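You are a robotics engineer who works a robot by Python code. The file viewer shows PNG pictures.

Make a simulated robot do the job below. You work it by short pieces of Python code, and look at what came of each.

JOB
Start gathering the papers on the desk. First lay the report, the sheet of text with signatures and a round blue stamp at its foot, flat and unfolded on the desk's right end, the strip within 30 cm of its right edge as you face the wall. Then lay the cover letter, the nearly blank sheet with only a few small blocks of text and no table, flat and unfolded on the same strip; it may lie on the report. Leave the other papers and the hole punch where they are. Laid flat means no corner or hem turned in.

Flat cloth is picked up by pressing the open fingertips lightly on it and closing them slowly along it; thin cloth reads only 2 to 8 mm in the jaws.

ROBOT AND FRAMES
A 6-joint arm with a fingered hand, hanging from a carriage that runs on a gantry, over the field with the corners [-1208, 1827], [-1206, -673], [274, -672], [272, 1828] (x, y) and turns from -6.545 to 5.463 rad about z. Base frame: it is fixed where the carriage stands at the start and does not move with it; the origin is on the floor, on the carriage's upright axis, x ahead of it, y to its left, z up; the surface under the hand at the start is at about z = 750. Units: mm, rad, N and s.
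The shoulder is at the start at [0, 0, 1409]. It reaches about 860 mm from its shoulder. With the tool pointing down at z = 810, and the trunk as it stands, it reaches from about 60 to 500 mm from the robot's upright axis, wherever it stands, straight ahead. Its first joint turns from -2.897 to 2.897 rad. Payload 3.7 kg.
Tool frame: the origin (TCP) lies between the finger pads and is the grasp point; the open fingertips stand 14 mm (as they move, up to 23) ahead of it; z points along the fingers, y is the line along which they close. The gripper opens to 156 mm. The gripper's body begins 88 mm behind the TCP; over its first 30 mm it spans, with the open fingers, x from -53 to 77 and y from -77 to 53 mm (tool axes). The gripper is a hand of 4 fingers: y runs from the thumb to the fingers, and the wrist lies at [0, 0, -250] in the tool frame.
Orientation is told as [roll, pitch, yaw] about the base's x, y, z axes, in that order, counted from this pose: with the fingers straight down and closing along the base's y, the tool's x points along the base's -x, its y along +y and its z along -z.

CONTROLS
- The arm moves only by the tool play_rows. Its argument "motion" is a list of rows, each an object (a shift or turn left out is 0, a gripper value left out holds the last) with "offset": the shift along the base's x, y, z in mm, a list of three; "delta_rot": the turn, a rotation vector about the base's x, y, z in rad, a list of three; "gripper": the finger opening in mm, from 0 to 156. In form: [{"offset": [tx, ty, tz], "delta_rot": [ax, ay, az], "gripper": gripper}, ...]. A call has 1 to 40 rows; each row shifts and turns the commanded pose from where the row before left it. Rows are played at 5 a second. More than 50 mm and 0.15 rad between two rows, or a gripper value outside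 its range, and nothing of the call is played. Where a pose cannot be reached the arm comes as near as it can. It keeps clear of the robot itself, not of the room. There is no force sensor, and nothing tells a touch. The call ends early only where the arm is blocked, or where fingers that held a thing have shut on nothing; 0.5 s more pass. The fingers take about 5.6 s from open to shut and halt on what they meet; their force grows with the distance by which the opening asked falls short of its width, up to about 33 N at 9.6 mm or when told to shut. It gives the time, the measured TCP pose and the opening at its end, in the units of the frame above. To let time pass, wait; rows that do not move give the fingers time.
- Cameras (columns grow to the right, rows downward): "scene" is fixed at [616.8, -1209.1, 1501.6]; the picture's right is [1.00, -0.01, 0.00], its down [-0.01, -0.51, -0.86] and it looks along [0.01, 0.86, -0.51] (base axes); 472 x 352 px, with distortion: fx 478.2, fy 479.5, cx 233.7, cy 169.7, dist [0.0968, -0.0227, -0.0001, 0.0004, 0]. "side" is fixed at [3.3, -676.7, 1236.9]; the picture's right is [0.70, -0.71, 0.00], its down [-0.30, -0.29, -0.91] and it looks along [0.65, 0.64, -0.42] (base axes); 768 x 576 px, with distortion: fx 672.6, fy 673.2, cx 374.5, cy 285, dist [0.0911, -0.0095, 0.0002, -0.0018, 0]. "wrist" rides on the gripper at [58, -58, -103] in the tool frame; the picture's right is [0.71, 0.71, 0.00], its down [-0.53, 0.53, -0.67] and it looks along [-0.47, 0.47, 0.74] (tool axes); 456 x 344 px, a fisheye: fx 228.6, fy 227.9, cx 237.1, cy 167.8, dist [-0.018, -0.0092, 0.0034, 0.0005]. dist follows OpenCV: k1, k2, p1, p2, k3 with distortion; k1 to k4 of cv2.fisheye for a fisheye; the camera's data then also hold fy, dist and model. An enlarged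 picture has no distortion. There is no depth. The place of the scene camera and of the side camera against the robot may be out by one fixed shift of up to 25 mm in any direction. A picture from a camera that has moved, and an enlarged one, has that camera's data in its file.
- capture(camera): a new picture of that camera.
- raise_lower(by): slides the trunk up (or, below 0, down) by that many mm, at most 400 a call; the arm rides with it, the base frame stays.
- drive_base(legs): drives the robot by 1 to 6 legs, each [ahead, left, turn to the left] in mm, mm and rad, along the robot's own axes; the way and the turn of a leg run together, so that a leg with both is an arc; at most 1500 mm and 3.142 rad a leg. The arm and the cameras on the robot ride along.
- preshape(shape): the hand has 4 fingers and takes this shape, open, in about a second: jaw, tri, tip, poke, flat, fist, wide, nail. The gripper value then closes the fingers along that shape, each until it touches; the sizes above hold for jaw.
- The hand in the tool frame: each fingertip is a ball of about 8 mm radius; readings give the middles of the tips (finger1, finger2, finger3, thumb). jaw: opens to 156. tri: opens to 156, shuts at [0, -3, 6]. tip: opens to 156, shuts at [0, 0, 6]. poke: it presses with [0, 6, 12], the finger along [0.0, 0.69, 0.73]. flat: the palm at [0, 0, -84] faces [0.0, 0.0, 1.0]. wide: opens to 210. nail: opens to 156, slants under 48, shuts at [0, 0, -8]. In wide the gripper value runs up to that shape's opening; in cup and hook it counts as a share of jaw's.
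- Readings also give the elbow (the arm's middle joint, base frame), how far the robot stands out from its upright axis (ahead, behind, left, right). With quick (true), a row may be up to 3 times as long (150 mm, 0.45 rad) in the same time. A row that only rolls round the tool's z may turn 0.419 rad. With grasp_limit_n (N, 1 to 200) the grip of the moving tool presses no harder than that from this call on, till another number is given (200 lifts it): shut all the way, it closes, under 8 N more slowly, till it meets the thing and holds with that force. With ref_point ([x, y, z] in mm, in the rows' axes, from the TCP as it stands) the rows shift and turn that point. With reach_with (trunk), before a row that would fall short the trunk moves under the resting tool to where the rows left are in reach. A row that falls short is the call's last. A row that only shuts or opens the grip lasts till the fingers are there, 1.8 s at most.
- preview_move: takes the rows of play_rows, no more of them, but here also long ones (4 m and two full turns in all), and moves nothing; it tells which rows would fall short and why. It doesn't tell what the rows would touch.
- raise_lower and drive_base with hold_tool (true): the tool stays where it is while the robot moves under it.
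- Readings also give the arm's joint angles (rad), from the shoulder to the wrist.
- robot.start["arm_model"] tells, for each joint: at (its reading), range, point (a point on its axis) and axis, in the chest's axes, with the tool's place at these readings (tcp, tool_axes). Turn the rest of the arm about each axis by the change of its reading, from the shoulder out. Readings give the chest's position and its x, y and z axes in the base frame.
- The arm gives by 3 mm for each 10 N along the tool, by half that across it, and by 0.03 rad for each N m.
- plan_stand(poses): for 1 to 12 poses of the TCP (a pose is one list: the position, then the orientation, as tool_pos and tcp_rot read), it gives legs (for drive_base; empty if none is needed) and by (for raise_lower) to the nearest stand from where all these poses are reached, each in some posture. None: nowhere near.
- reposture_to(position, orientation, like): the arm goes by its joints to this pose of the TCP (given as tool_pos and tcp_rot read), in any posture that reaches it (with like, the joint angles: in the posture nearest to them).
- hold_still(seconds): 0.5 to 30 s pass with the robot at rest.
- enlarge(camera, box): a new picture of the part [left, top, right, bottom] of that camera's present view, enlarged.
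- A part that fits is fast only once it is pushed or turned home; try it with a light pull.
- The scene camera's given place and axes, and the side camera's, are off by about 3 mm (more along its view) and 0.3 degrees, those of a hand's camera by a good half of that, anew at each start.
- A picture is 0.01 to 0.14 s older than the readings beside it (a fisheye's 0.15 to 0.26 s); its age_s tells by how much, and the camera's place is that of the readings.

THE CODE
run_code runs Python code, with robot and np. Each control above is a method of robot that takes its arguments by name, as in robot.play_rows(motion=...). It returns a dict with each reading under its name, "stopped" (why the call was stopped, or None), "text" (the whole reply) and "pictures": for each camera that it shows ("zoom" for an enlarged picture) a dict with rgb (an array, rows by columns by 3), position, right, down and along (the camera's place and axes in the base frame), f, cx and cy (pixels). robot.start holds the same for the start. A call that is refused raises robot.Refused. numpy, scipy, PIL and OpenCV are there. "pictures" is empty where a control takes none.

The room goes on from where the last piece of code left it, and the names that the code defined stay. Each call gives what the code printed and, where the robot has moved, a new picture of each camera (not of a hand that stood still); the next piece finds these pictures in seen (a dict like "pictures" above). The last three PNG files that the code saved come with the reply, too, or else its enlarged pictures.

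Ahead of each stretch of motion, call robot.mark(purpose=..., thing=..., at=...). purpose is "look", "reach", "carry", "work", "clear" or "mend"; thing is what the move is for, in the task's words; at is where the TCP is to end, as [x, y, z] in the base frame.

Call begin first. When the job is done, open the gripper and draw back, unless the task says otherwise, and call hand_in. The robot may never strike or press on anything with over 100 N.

Request:
begin()

```text
The code runs in /workdir/runs/start0.
clock: 0.0
tool_pos: [486.3, 110.7, 999.7]
tcp_rot: [0.001, -0.002, -0.001]
gripper_width: 155.8
shape: jaw
fingertips: [[86.1, 0.5, 6.3], [-0.4, 85.8, 6.4], [-86.2, -0.1, 6.6], [0.2, -86.2, 5.1]]
joint angles: [-0.225, 0.688, 0.0, 1.323, 0.0, -2.011, -1.346]
elbow: [237.4, 52.9, 1164.8]
trunk travel left (down, up): [-475.0, 204.0]
robot x, y, heading: [2.3, -0.5, 0.001]
stands out: [580.0, 94.0, 206.0, 94.0]
chest position: [0.2, 1.2, 1409.5]
chest axes: [[1.0, 0.0, 0.0], [0.0, 1.0, 0.0], [0.0, 0.0, 1.0]]
at 0 s; pictures: scene, wrist, side
```

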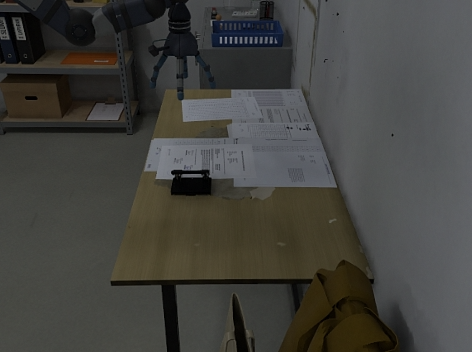

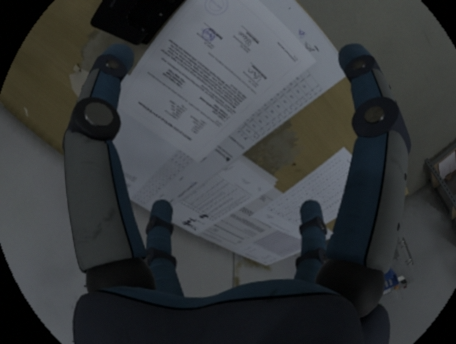

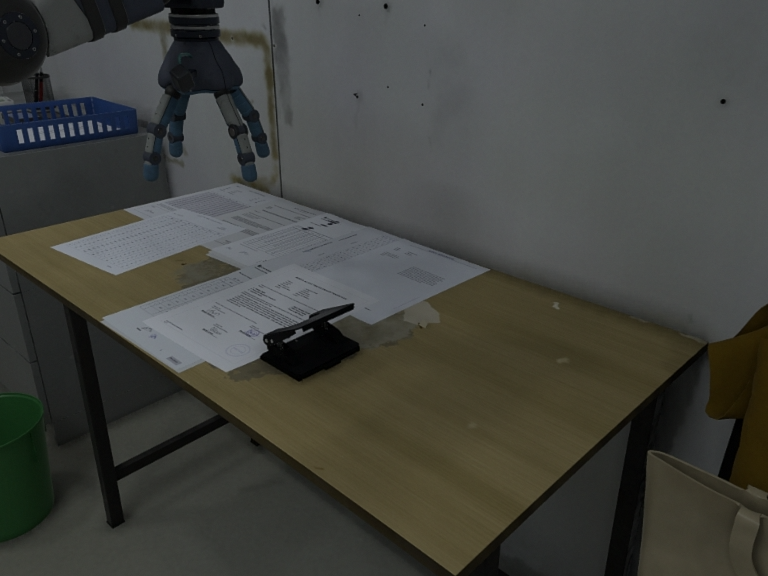

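```python
import cv2, json
from PIL import Image
print(robot.start.keys())
print(robot.start['arm_model'])
for k,v in robot.start['pictures'].items():
    print(k,{a:b for a,b in v.items() if a!='rgb'})
def sv(name,rgb,gain=1.0):
    Image.fromarray(np.clip(np.asarray(rgb).astype(float)*gain,0,255).astype(np.uint8)).save(name)
z1=robot.enlarge(camera='scene',box=[130,120,350,220])['pictures']['zoom']
z2=robot.enlarge(camera='side',box=[80,230,400,400])['pictures']['zoom']
z3=robot.enlarge(camera='side',box=[230,190,510,350])['pictures']['zoom']
for i,z in enumerate([z1,z2,z3]):
    print(z['rgb'].shape,{a:b for a,b in z.items() if a!='rgb'})
    sv(f'z{i}.png',z['rgb'],1.6)
```

```text
dict_keys(['stopped', 'text', 'clock', 'tool_pos', 'tcp_rot', 'gripper_width', 'shape', 'fingertips', 'joint angles', 'elbow', 'trunk travel left (down, up)', 'robot x, y, heading', 'stands out', 'chest position', 'chest axes', 'pictures', 'arm_model'])
{'at': [-0.2248, 0.68731, 0.0, 1.32366, 0.0, -2.00992, -1.34617], 'range': [[-2.86234, 2.86234], [-1.15192, 2.16421], [0.0, 0.0], [0.03491, 2.56563], [-1.46608, 1.46608], [-2.00713, 2.00713], [-3.00197, 3.00197]], 'point': [[0.0, 0.0, 98.4], [0.0, 0.0, 0.0], [63.0, 14.4, -78.7], [236.4, 54.0, -240.1], [420.7, 96.2, -189.8], [485.2, 110.9, -158.7], [485.2, 110.9, -228.7]], 'axis': [[0.0, 0.0, -1.0], [0.2228, -0.9749, 0.0], [0.0, 0.0, 0.0], [0.2228, -0.9749, 0.0], [0.4154, 0.095, -0.9047], [0.2229, -0.9748, 0.0], [0.001, 0.0002, -1.0]], 'slides': [False, False, False, False, False, False, False], 'tcp': [485.4, 111.0, -409.0], 'tool_axes': [[-1.0, -0.0001, -0.001], [-0.0001, 1.0, 0.0002], [0.001, 0.0002, -1.0]]}
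scene {'position': array([  616.8, -1209.1,  1501.6]), 'right': array([ 0.9999, -0.0148,  0.    ]), 'down': array([-0.0076, -0.5134, -0.8581]), 'along': array([ 0.0127,  0.858 , -0.5135]), 'f': 478.2, 'cx': 233.7, 'cy': 169.7, 'fy': 479.5, 'dist': array([ 0.0968, -0.0227, -0.0001,  0.0004,  0.    ]), 'model': 'radial', 'age_s': 0.115}
wrist {'position': array([ 426.9,   53.1, 1102.8]), 'right': array([-7.061e-01,  7.081e-01,  5.000e-04]), 'down': array([0.5266, 0.5249, 0.6686]), 'along': array([ 0.4732,  0.4724, -0.7436]), 'f': 228.6, 'cx': 237.1, 'cy': 167.8, 'fy': 227.9, 'dist': array([-0.018 , -0.0092,  0.0034,  0.0005]), 'model': 'fisheye', 'age_s': 0.198}
side {'position': array([   3.3, -676.7, 1236.9]), 'right': array([ 0.7004, -0.7138,  0.    ]), 'down': array([-0.2999, -0.2943, -0.9074]), 'along': array([ 0.6477,  0.6355, -0.4202]), 'f': 672.6, 'cx': 374.5, 'cy': 285.0, 'fy': 673.2, 'dist': array([ 0.0911, -0.0095,  0.0002, -0.0018,  0.    ]), 'model': 'radial', 'age_s': 0.105}
(351, 472, 3) {'position': array([  616.8, -1209.1,  1501.6]), 'right': array([ 0.9999, -0.0148,  0.    ]), 'down': array([-0.0076, -0.5134, -0.8581]), 'along': array([ 0.0127,  0.858 , -0.5135]), 'f': 1031.3, 'cx': 222.6, 'cy': 174.7, 'age_s': 0.115}
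(576, 768, 3) {'position': array([   3.3, -676.7, 1236.9]), 'right': array([ 0.7004, -0.7138,  0.    ]), 'down': array([-0.2999, -0.2943, -0.9074]), 'along': array([ 0.6477,  0.6355, -0.4202]), 'f': 1642.6, 'cx': 705.7, 'cy': 215.0, 'age_s': 0.105}
(576, 768, 3) {'position': array([   3.3, -676.7, 1236.9]), 'right': array([ 0.7004, -0.7138,  0.    ]), 'down': array([-0.2999, -0.2943, -0.9074]), 'along': array([ 0.6477,  0.6355, -0.4202]), 'f': 1852.1, 'cx': 395.7, 'cy': 329.0, 'age_s': 0.105}
at 0 s; pictures: z0.png, z1.png, z2.png
```

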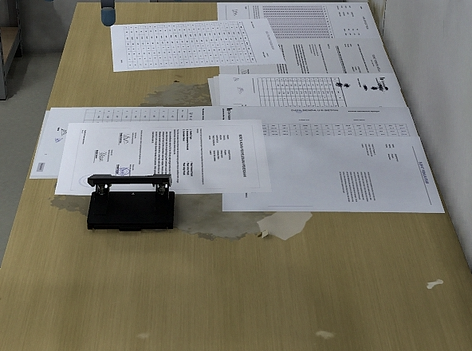

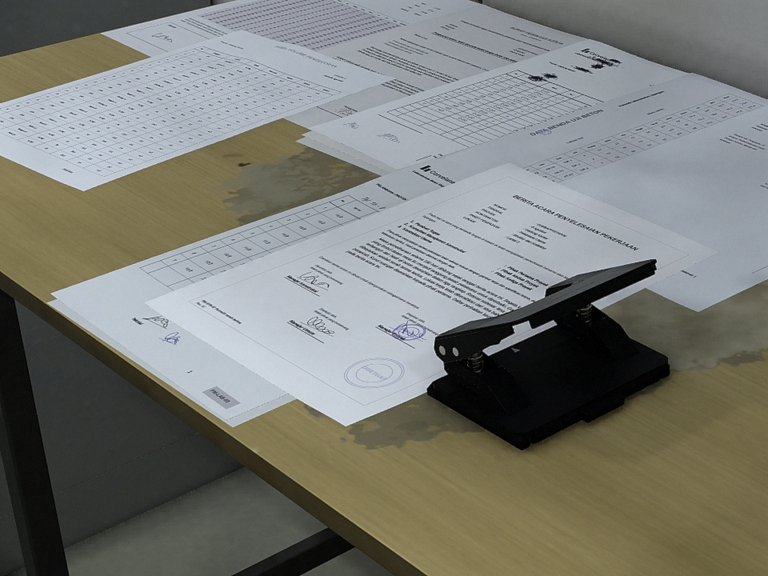

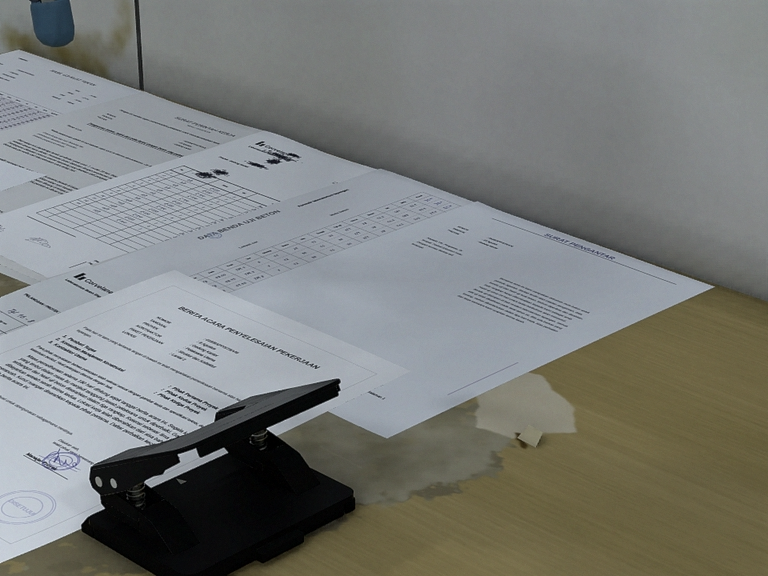

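```python
def proj(cam,P):
    P=np.asarray(P,float); d=P-cam['position']
    x=d@cam['right']; y=d@cam['down']; z=d@cam['along']
    fy=cam.get('fy',cam['f']); m=cam.get('model')
    if m=='fisheye':
        r=np.hypot(x,y); th=np.arctan2(r,z); k=cam['dist']
        td=th*(1+k[0]*th**2+k[1]*th**4+k[2]*th**6+k[3]*th**8)
        a=x/np.maximum(r,1e-9)*td; b=y/np.maximum(r,1e-9)*td
    else:
        z=np.maximum(z,1e-6)
        a=x/z;b=y/z
        if m=='radial':
            k1,k2,p1,p2,k3=cam['dist']; r2=a*a+b*b
            s=1+k1*r2+k2*r2**2+k3*r2**3
            a,b=a*s+2*p1*a*b+p2*(r2+2*a*a), b*s+p1*(r2+2*b*b)+2*p2*a*b
    return np.stack([cam['f']*a+cam['cx'],fy*b+cam['cy']],-1)
def ray(cam,u,v):
    fy=cam.get('fy',cam['f']); m=cam.get('model')
    K=np.array([[cam['f'],0,cam['cx']],[0,fy,cam['cy']],[0,0,1]])
    p=np.array([[[u,v]]],float)
    if m=='fisheye': a,b=cv2.fisheye.undistortPoints(p,K,np.array(cam['dist']))[0,0]
    elif m=='radial': a,b=cv2.undistortPoints(p,K,np.array(cam['dist']))[0,0]
    else: a,b=(u-cam['cx'])/cam['f'],(v-cam['cy'])/fy
    d=a*cam['right']+b*cam['down']+cam['along']; return d/np.linalg.norm(d)
def hit(cam,u,v,z=750):
    d=ray(cam,u,v); return cam['position']+d*(z-cam['position'][2])/d[2]
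def tri(obs):
    A=np.zeros((3,3));b=np.zeros(3)
    for cam,u,v in obs:
        d=ray(cam,u,v); M=np.eye(3)-np.outer(d,d); A+=M; b+=M@cam['position']
    P=np.linalg.solve(A,b)
    return P,[float(np.linalg.norm(np.cross(P-c['position'],ray(c,u,v)))) for c,u,v in obs]
def ortho(cam,xr=(300,1100),yr=(-700,500),s=1.0,z=750,gain=1.6,grid=100):
    # picture: up=+x, left=+y
    xs=np.arange(xr[1],xr[0],-1/s); ys=np.arange(yr[1],yr[0],-1/s)
    X,Y=np.meshgrid(xs,ys,indexing='ij')
    uv=proj(cam,np.stack([X,Y,np.full_like(X,z)],-1)).astype(np.float32)
    im=cv2.remap(np.asarray(cam['rgb']).astype(np.uint8),uv[...,0],uv[...,1],cv2.INTER_CUBIC)
    im=np.ascontiguousarray(np.clip(im*gain,0,255).astype(np.uint8))
    if grid:
        ov=im.copy()
        for x in range(int(np.ceil(xr[0]/grid))*grid,xr[1]+1,grid):
            r=int((xr[1]-x)*s); cv2.line(ov,(0,r),(im.shape[1],r),(255,0,0),1); 
        for y in range(int(np.ceil(yr[0]/grid))*grid,yr[1]+1,grid):
            c=int((yr[1]-y)*s); cv2.line(ov,(c,0),(c,im.shape[0]),(255,0,0),1)
        im=cv2.addWeighted(im,0.75,ov,0.25,0)
        for x in range(int(np.ceil(xr[0]/grid))*grid,xr[1]+1,grid):
            r=int((xr[1]-x)*s); cv2.putText(im,str(x),(2,r-2),0,0.4,(255,255,0),1)
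        for y in range(int(np.ceil(yr[0]/grid))*grid,yr[1]+1,grid):
            c=int((yr[1]-y)*s); cv2.putText(im,str(y),(c+2,12),0,0.4,(255,255,0),1)
    return im
P0=robot.start['pictures']
for k in P0: sv(f'o_{k}.png',ortho(P0[k]))
```

```text
at 0 s; pictures: o_scene.png, o_wrist.png, o_side.png
```

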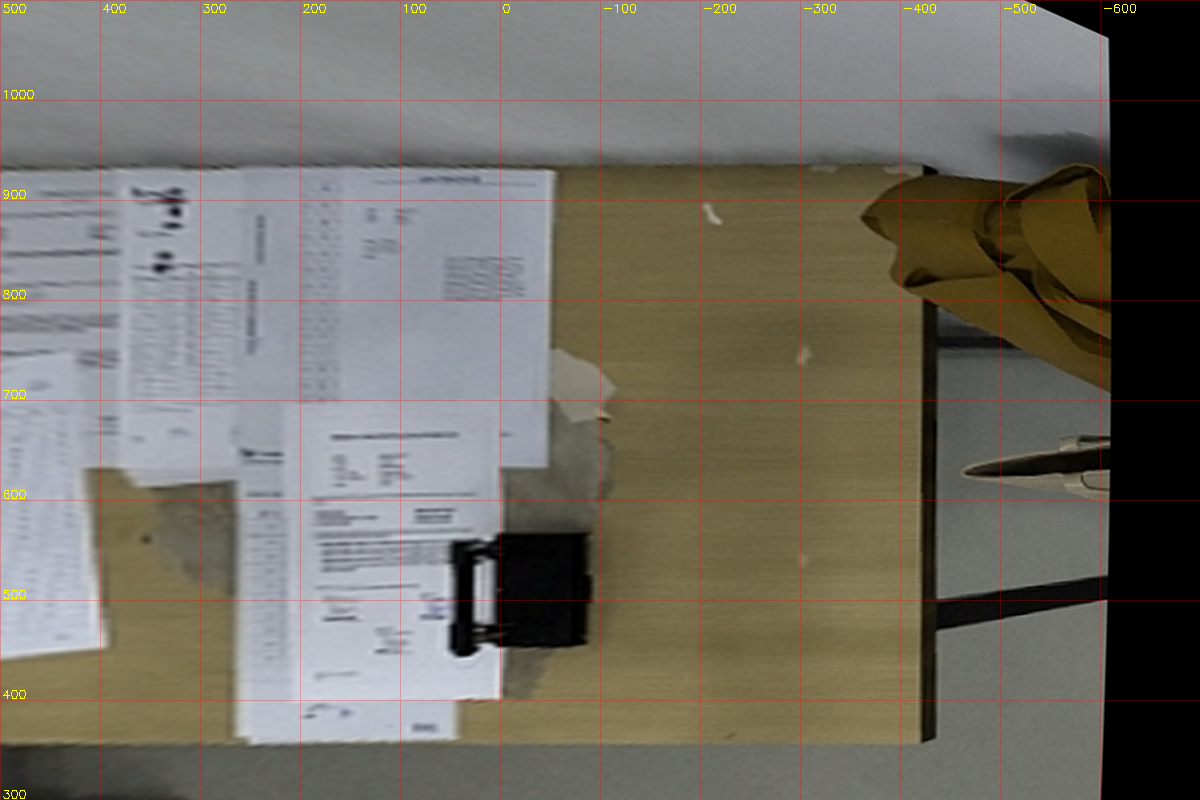

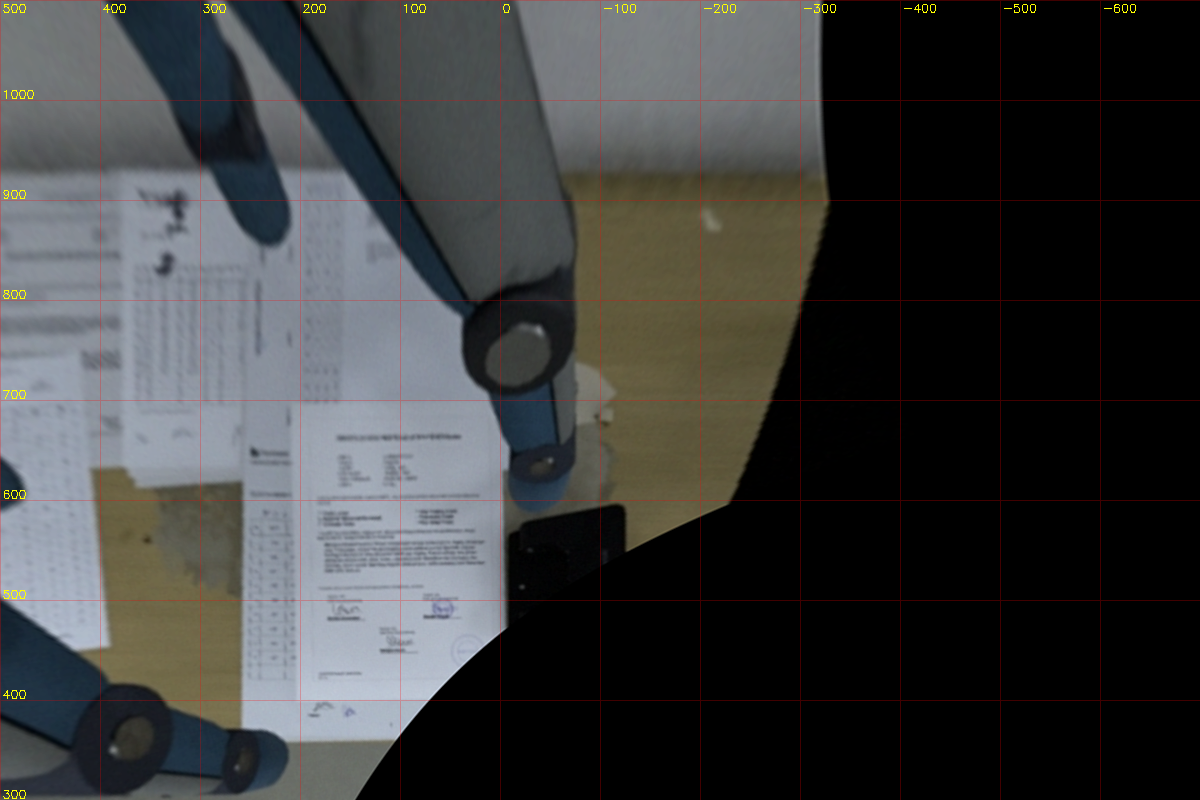

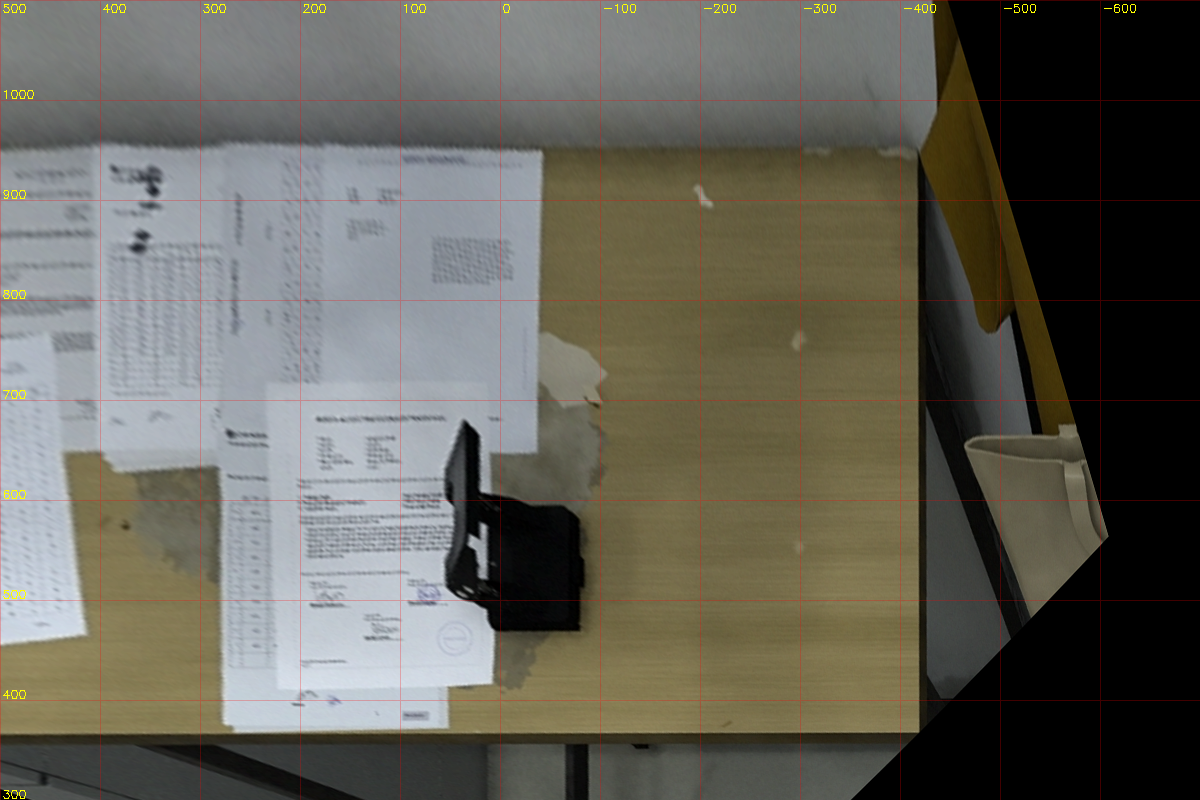

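```python
zs=[robot.enlarge(camera='side',box=b)['pictures']['zoom'] for b in ([160,300,288,396],[290,250,418,346],[250,200,410,320])]
for i,z in enumerate(zs): sv(f'z{i}.png',z['rgb'],1.7)
```

```text
at 0 s; pictures: z0.png, z1.png, z2.png
```

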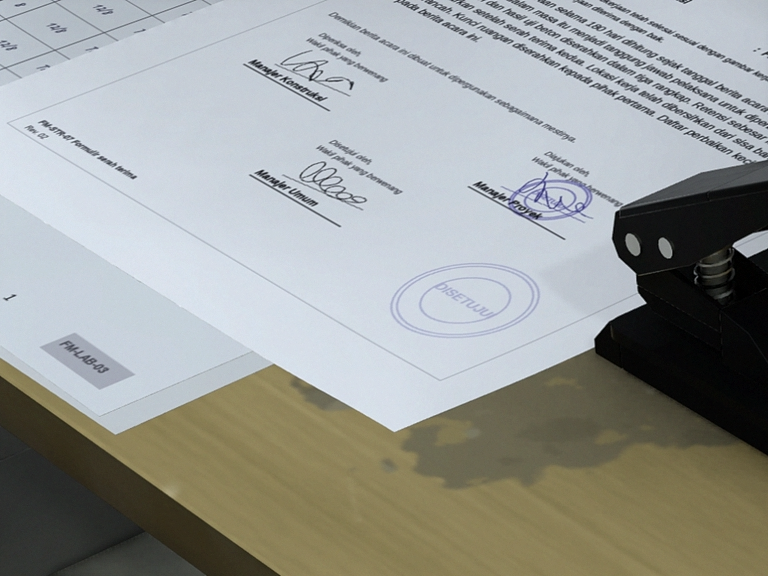

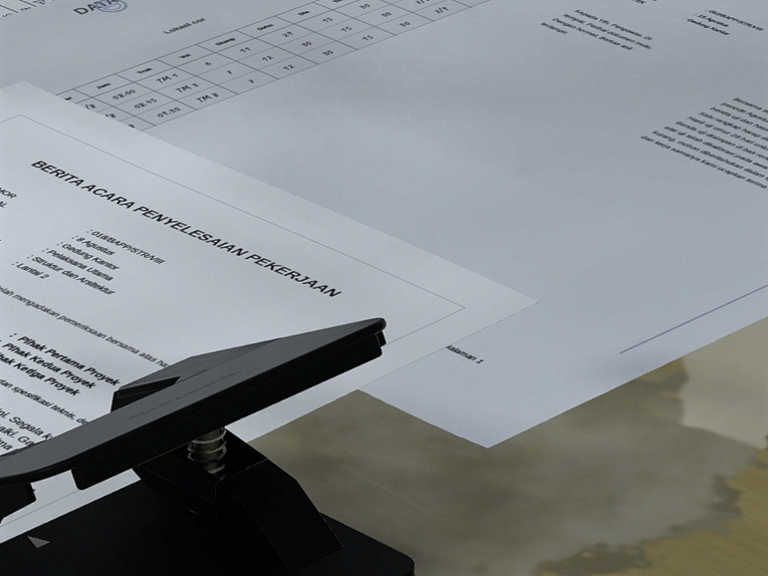

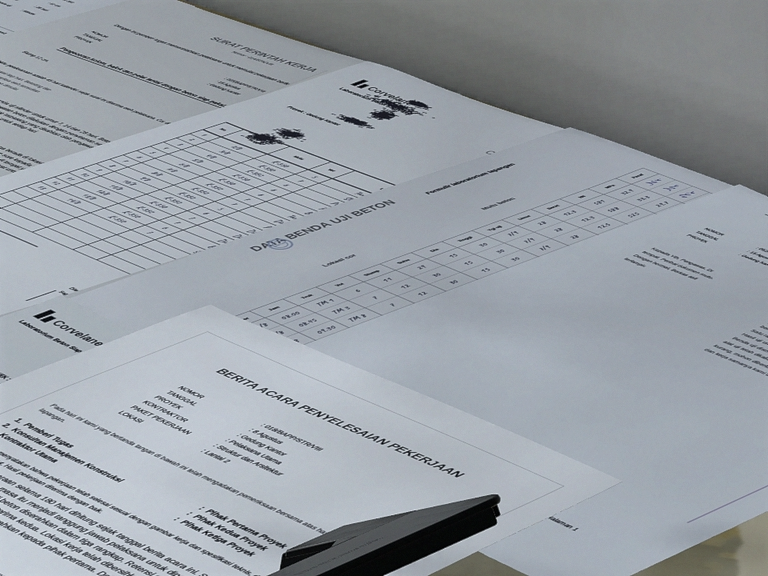

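```python
zw=[robot.enlarge(camera='wrist',box=b)['pictures']['zoom'] for b in ([110,0,350,180],[110,120,350,300])]
zh=robot.enlarge(camera='side',box=[80,0,340,195])['pictures']['zoom']
for i,z in enumerate(zw+[zh]):
    im=np.asarray(z['rgb']); 
    if im.shape[1]<600: im=cv2.resize(im,None,fx=2,fy=2,interpolation=cv2.INTER_CUBIC)
    sv(f'z{i}.png',im,1.7)
```

```text
at 0 s; pictures: z0.png, z1.png, z2.png
```

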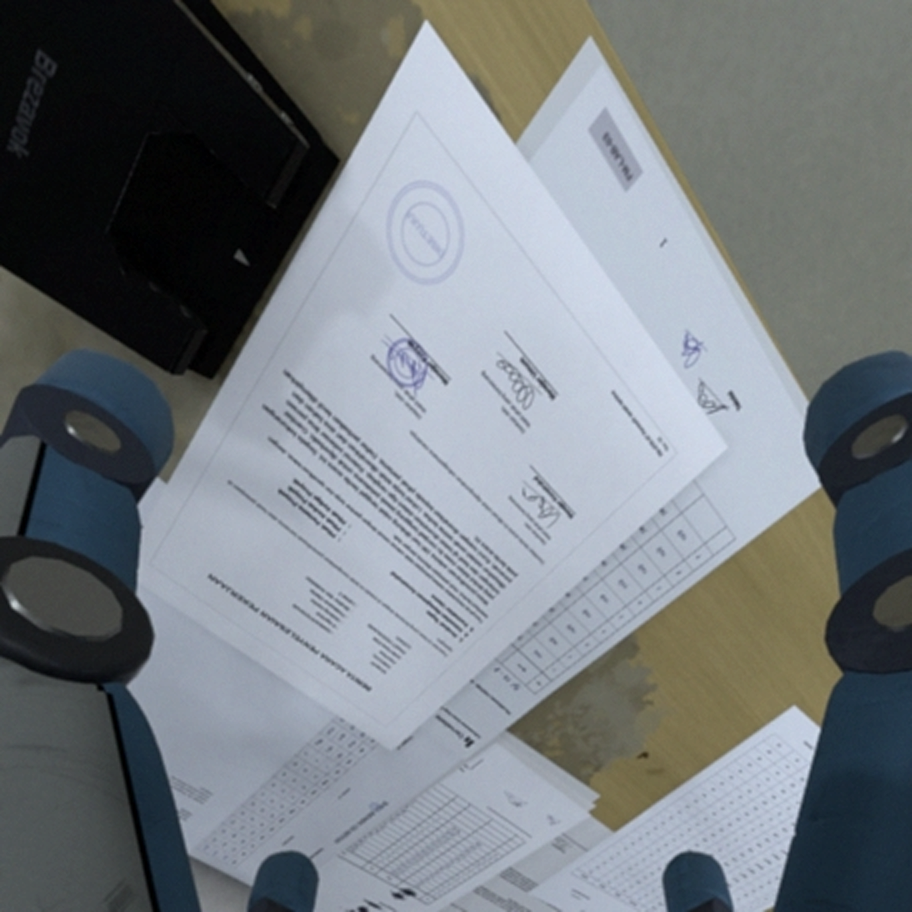

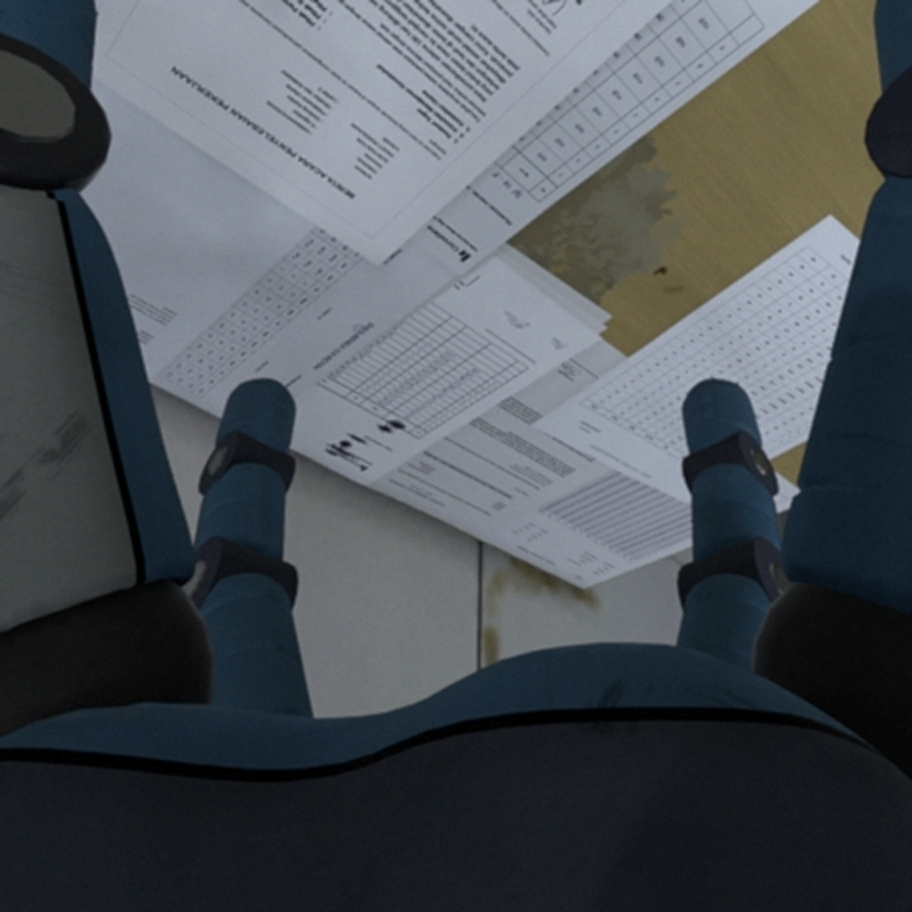

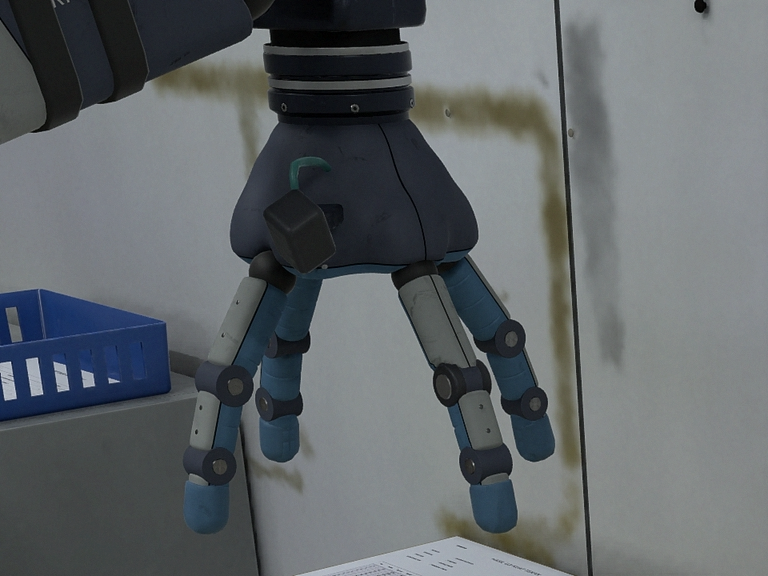

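```python
w=zw[0]; print({a:b for a,b in w.items() if a!='rgb'})
cw=[(427,19),(728,448),(390,750),(591,37),(161,478)]
for z in (745,750,755):
    Q=[hit(w,u/2-.25,v/2-.25,z) for u,v in cw]
    print(z,np.round(Q,1).tolist(),np.linalg.norm(Q[0]-Q[1]),np.linalg.norm(Q[1]-Q[2]))
cs=[(346,426),(145,303),(510,163),(715,251),(233,427)]
for z in (750,755,760,765):
    Q=[hit(z2,u,v,z) for u,v in cs]
    print(z,np.round(Q,1).tolist(),[round(np.linalg.norm(Q[i]-Q[(i+1)%4]),1) for i in range(4)])
from scipy.spatial.transform import Rotation as R
R0=np.diag([-1.,1,-1])
def Rtool(rpy): return R.from_euler('xyz',rpy).as_matrix()@R0
def tips(r): return np.array(r['tool_pos'])+np.array(r['fingertips'])@Rtool(r['tcp_rot']).T
T=tips(robot.start); print(T)
print(proj(zh,T))
zh2=robot.enlarge(camera='scene',box=[130,40,236,119])['pictures']['zoom']
print(proj(zh2,T))
for i,z in enumerate([zh,zh2]):
    s=1 if i==0 else 2
    im=cv2.resize(np.clip(np.asarray(z['rgb'])*1.8,0,255).astype(np.uint8),None,fx=s,fy=s)
    for p,t in zip(proj(z,T),T):
        rr=8*z['f']/((t-z['position'])@z['along'])
        cv2.circle(im,(int(p[0]*s),int(p[1]*s)),int(rr*s),(255,0,0),1)
    sv(f'z{i}.png',im)
```

```text
{'position': array([ 426.9,   53.1, 1102.8]), 'right': array([-7.061e-01,  7.081e-01,  5.000e-04]), 'down': array([0.5266, 0.5249, 0.6686]), 'along': array([ 0.4732,  0.4724, -0.7436]), 'f': 297.0, 'cx': 245.9, 'cy': 381.8, 'age_s': 0.198}
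745 [[402.1, -6.6, 745.0], [398.5, 207.4, 745.0], [701.2, 212.3, 745.0], [360.8, 41.1, 745.0], [632.8, -5.8, 745.0]] 214.00248010257016 302.7322840775233
750 [[402.4, -5.7, 750.0], [398.9, 205.3, 750.0], [697.4, 210.1, 750.0], [361.7, 41.3, 750.0], [629.9, -4.9, 750.0]] 211.011947960276 298.5018161614036
755 [[402.8, -4.9, 755.0], [399.3, 203.1, 755.0], [693.5, 207.9, 755.0], [362.6, 41.4, 755.0], [627.0, -4.1, 755.0]] 208.02141581798185 294.27134824528395
750 [[416.8, 7.3, 750.0], [411.0, 220.0, 750.0], [716.9, 231.1, 750.0], [717.0, 14.8, 750.0], [372.5, 50.9, 750.0]] [np.float64(212.8), np.float64(306.1), np.float64(216.3), np.float64(300.3)]
755 [[412.5, 0.2, 755.0], [406.8, 210.8, 755.0], [709.6, 221.7, 755.0], [709.7, 7.7, 755.0], [368.7, 43.4, 755.0]] [np.float64(210.6), np.float64(303.0), np.float64(214.1), np.float64(297.3)]
760 [[408.3, -6.8, 760.0], [402.6, 201.6, 760.0], [702.2, 212.4, 760.0], [702.4, 0.6, 760.0], [364.9, 36.0, 760.0]] [np.float64(208.4), np.float64(299.8), np.float64(211.8), np.float64(294.2)]
765 [[404.0, -13.8, 765.0], [398.4, 192.4, 765.0], [694.9, 203.1, 765.0], [695.0, -6.5, 765.0], [361.1, 28.5, 765.0]] [np.float64(206.3), np.float64(296.7), np.float64(209.6), np.float64(291.1)]
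[[400.21332053 111.29238671 993.22831586]
 [486.79843372 196.50590157 993.38661581]
 [572.51289128 110.52038708 993.27231639]
 [486.02417804  24.50537582 994.51341294]]
[[200.40170335 536.07262389]
 [275.72499953 464.25739822]
 [528.32492262 463.99870241]
 [486.43722655 532.84573935]]
[[ 98.44355135 205.94061152]
 [241.40078726 159.57163025]
 [363.55492591 204.87808473]
 [219.50879623 254.72478975]]
at 0 s; pictures: z0.png, z1.png
```

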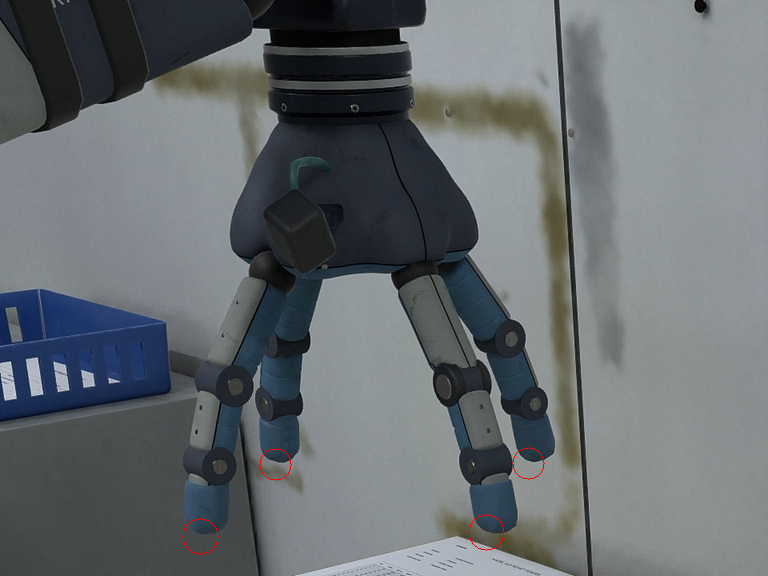

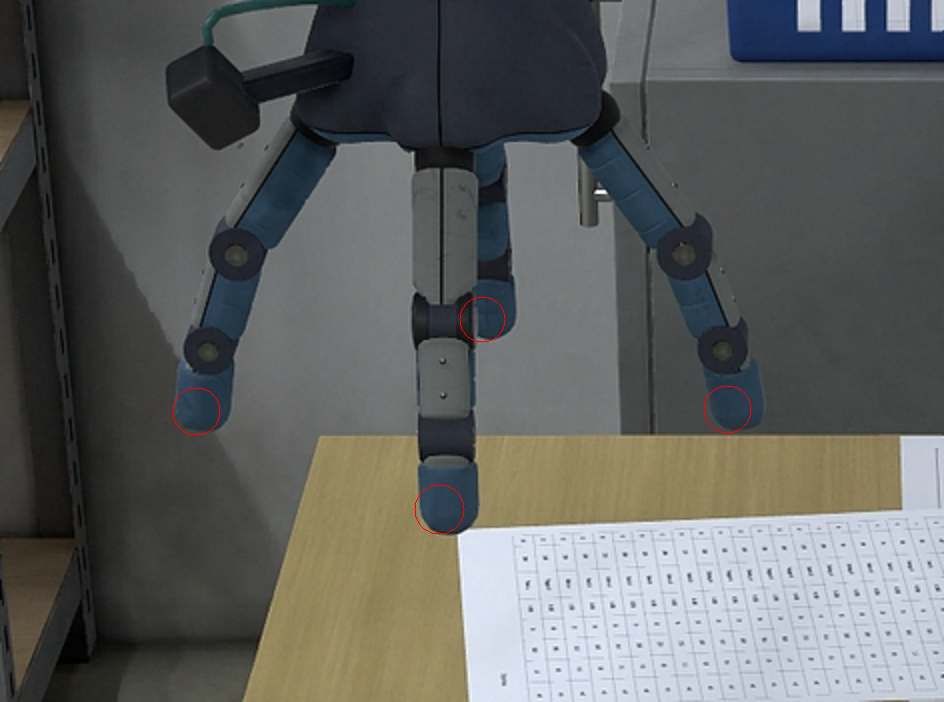

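```python
from scipy.optimize import least_squares
zc=robot.enlarge(camera='scene',box=[138,130,248,212])['pictures']['zoom']
sv('z0.png',cv2.resize(np.asarray(zc['rgb']),None,fx=2,fy=2,interpolation=cv2.INTER_CUBIC),1.8)
zd=robot.enlarge(camera='scene',box=[228,130,338,212])['pictures']['zoom']
sv('z1.png',cv2.resize(np.asarray(zd['rgb']),None,fx=2,fy=2,interpolation=cv2.INTER_CUBIC),1.8)
zp=robot.enlarge(camera='side',box=[245,290,373,386])['pictures']['zoom']
sv('z2.png',(np.asarray(zp['rgb'])/255.)**0.5*255,1.2)
D=[0,0,0]
for poses in ([[548,160,764]+D,[548,100,990]+D,[520,-300,950]+D,[520,-205,764]+D],
              [[781,-5,764]+D,[760,-150,900]+D,[740,-335,764]+D],
              [[548,160,764]+D,[520,-205,764]+D,[781,-5,764]+D,[740,-335,764]+D]):
    r=robot.plan_stand(poses=poses); print(r['text'] if r else r)
```

```text
legs: None
by: None
legs: None
by: None
legs: None
by: None
at 0 s; pictures: scene, wrist, side, z0.png, z1.png, z2.png
```

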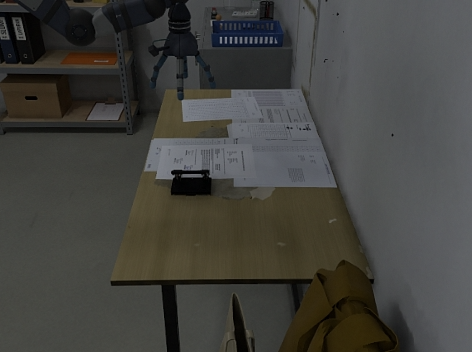

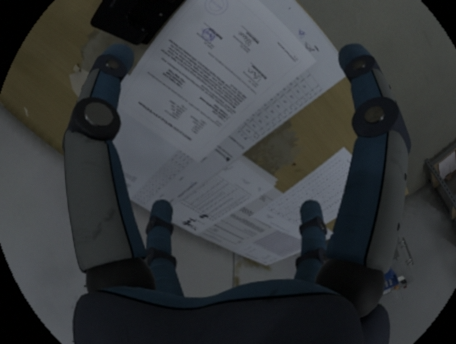

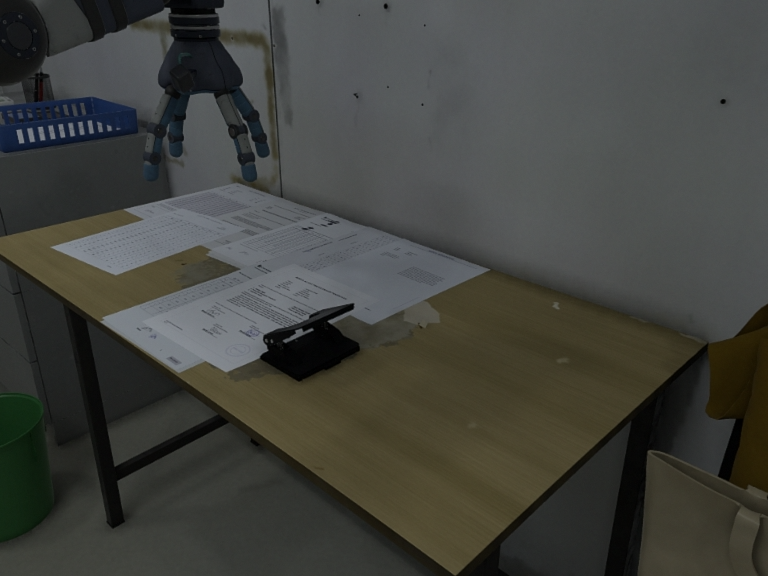

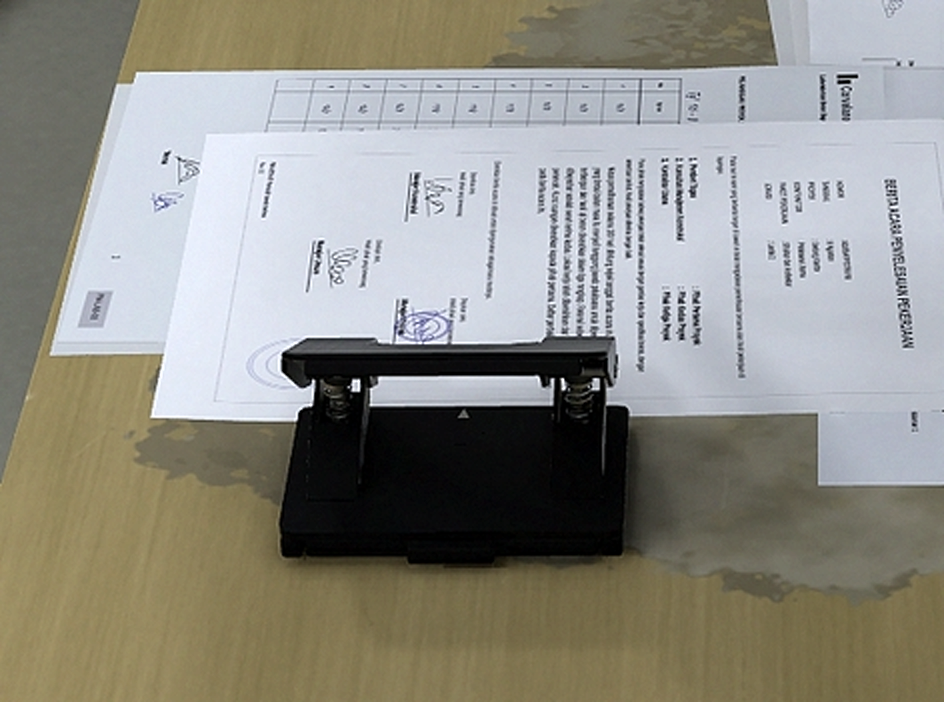

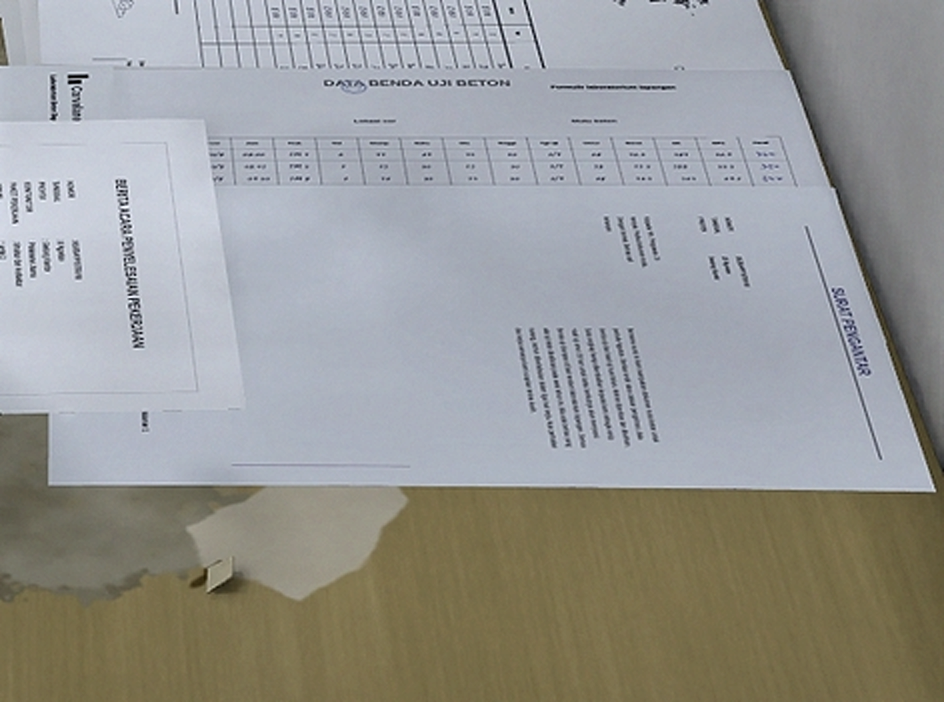

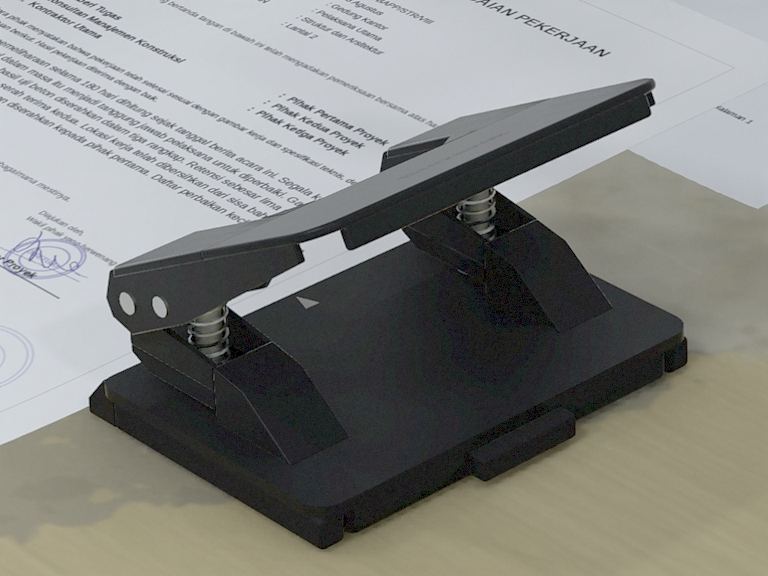

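```python
for poses in ([[548,160,764]+D],[[548,160,764]+D,[520,-205,764]+D],[[781,-5,764]+D],[[740,-335,764]+D],[[700,-5,764]+D]):
    r=robot.plan_stand(poses=poses); print(poses,r['text'].replace('\n',' ') if r else r)
def adj(cam,p):
    c=dict(cam); Rm=R.from_rotvec(p[3:6]).as_matrix()
    c['position']=cam['position']+p[:3]
    for k in('right','down','along'): c[k]=Rm@cam[k]
    return c
h=lambda u,v:(u/2-.25,v/2-.25)
# points: 0-3 report corners, 4 lab sheet corner, 5,6,7 letter corners, 8,9 desk right corners
obs=[('w',w,0,h(427,19)),('w',w,1,h(728,448)),('w',w,2,h(390,750)),('w',w,4,h(591,37)),
('s',zs[0],0,(394,431)),('s',z2,1,(145,303)),('s',zs[1],2,(24,81)),('s',zs[1],3,(540,301)),('s',zs[0],4,(117,434)),
('s',zs[1],5,(489,447)),('s',z3,6,(714,286)),('s',zs[2],7,(737,184)),('s',P0['side'],8,(455,576)),('s',P0['side'],9,(708,343)),
('c',zc,0,h(151,417)),('c',zc,1,h(206,134)),('c',zd,2,h(204,120)),('c',zd,3,h(245,409)),('c',zc,4,h(49,355)),
('c',zd,5,h(49,485)),('c',zd,6,h(935,491)),('c',zd,7,h(834,188)),('c',P0['scene'],8,(110,280)),('c',P0['scene'],9,(373.5,278.5))]
tipobs=[('s',zh,[(206,515),(279.5,446),(534.5,446),(494.5,514)]),('c',zh2,[h(203,408),h(488,317),h(735,407),h(447,510)])]
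X0=np.array([[402,-5,751],[399,205,751],[697,210,751],[698,0,751],[361,41,750],[633,-50,750],[930,-55,750],[930,155,750],[357,-421,750],[932,-421,750]],float)
def res(p):
    cp={'w':p[0:6],'s':p[6:12],'c':p[12:18]}; X=p[19:].reshape(-1,3); zd_=p[18]; r=[]
    for k,cam,i,uv in obs: r+=list((proj(adj(cam,cp[k]),X[i])-uv)/(0.6 if k!='s' else 1.0))
    for k,cam,L in tipobs: r+=list(((proj(adj(cam,cp[k]),T)-np.array(L))/1.5).ravel())
    r+=list(cp['w'][:3]/1.5)+list(cp['w'][3:]/0.004)
    for k in 'sc': r+=list(cp[k][:3]/15)+list(cp[k][3:]/0.005)
    r+=list((X[:,2]-zd_-np.array([1,2,3,2,.5,1,1,2,0,0]))/1.0)
    for i,j,L in((0,1,210),(1,2,297),(2,3,210),(3,0,297),(5,6,297),(6,7,210)): r.append((np.linalg.norm(X[i]-X[j])-L)/1.0)
    return np.array(r)
sol=least_squares(res,np.r_[np.zeros(18),750,X0.ravel()]); p=sol.x
np.set_printoptions(suppress=True,precision=3)
print(p[:18].reshape(3,6),p[18],np.sqrt(np.linalg.inv(sol.jac.T@sol.jac)[18,18]),sol.cost); print(p[19:].reshape(-1,3).round(1))
CP={'side':p[6:12].copy(),'scene':p[12:18].copy()}
print('handle top',tri([(adj(zp,CP['side']),653,80),(adj(zc,CP['scene']),*h(614,348))]))
print('hinge top',tri([(adj(zp,CP['side']),113,268),(adj(zc,CP['scene']),*h(306,339))]))
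```

```text
[[548, 160, 764, 0, 0, 0]] legs: [[225.0, 0.0, 0.0]] by: -100.0
[[548, 160, 764, 0, 0, 0], [520, -205, 764, 0, 0, 0]] legs: [[225.0, 0.0, 0.0]] by: -100.0
[[781, -5, 764, 0, 0, 0]] legs: [[270.1, -0.1, 0.0]] by: -200.0
[[740, -335, 764, 0, 0, 0]] legs: [[270.3, -300.1, 0.0]] by: -200.0
[[700, -5, 764, 0, 0, 0]] legs: [[270.2, -150.1, 0.0]] by: -200.0
[[ 0.229 -1.046  0.555 -0.002 -0.003  0.003]
 [-6.431  5.114 -6.297 -0.004 -0.001 -0.004]
 [-7.576  2.816 -5.998  0.003 -0.006 -0.002]] 750.4780196716957 0.7362715027456938 10.457623444244705
[[ 403.9   -6.9  753.1]
 [ 399.6  202.5  751.9]
 [ 696.4  208.5  754. ]
 [ 700.5   -1.7  751.9]
 [ 362.8   39.2  750.5]
 [ 632.1  -49.7  751.8]
 [ 929.   -54.3  751.1]
 [ 932.8  156.   752.1]
 [ 357.4 -420.9  750.6]
 [ 932.5 -421.4  750.4]]
handle top (array([565.88 , -80.659, 822.748]), [1.0279737440293548, 1.0279737440294439])
hinge top (array([460.2  , -17.063, 790.042]), [0.10507195568727135, 0.10507195568679571])
at 0 s; pictures: scene, wrist, side
```

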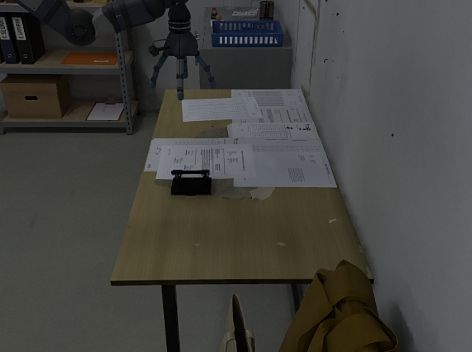

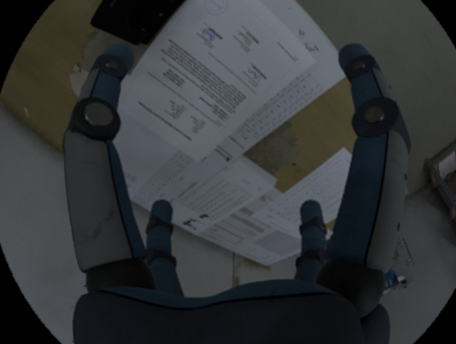

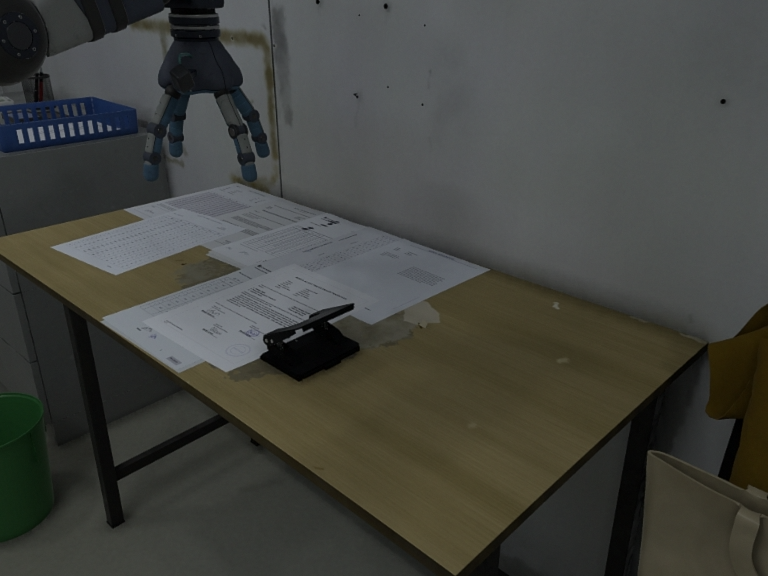

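```python
AM=robot.start['arm_model']; q0=np.array(AM['at']); J=[0,1,3,4,5,6]
lo=np.array(AM['range'])[J,0]; hi=np.array(AM['range'])[J,1]
def fk(q):
    Rm=np.eye(3); t=np.zeros(3); pts=[]
    for k,j in enumerate(J):
        a=np.array(AM['axis'][j]); a=a/np.linalg.norm(a); pt=np.array(AM['point'][j]); pts.append(Rm@pt+t)
        Rj=R.from_rotvec(a*(q[k]-q0[j])).as_matrix(); t=Rm@(pt-Rj@pt)+t; Rm=Rm@Rj
    return Rm@np.array(AM['tcp'])+t, Rm@np.array(AM['tool_axes']).T, pts
def ik(pos,rpy,chest,qi=None):
    pos=np.array(pos,float)-chest; Rt=Rtool(rpy)
    def f(q):
        p_,R_,_=fk(q); return np.r_[p_-pos,300*R.from_matrix(R_@Rt.T).as_rotvec()]
    qi=np.clip(q0[J] if qi is None else qi,lo+1e-3,hi-1e-3)
    s=least_squares(f,qi,bounds=(lo,hi)); return s.x,np.linalg.norm(s.fun)
for hh in (250,280,330,400,450,500,520,550):
    ok=[z for z in range(560,1100,10) if ik([hh,0,z],D,np.array([0,0,1409.5]))[1]<1]
    print(hh,ok[0],ok[-1])
print(robot.preview_move(motion=[{'offset':[15,12,-40]}]*4)['text'])
```

```text
250 610 890
280 620 900
330 650 900
400 700 930
450 750 960
500 810 1000
520 840 1020
550 900 1060
would fall short: row 3, 4 (row 3: the arm is stretched; short by 10.0 mm and 0.0 rad; the last pose is in reach with the trunk moved by -100.0 mm; with reach_with the robot looks for a place from which the rows are in reach)
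fingertips at the last pose, as now bent (base frame): [[459.0, 159.0, 834.0], [545.0, 245.0, 834.0], [631.0, 159.0, 834.0], [545.0, 73.0, 834.0]]
at 0 s; pictures: scene, wrist, side
```

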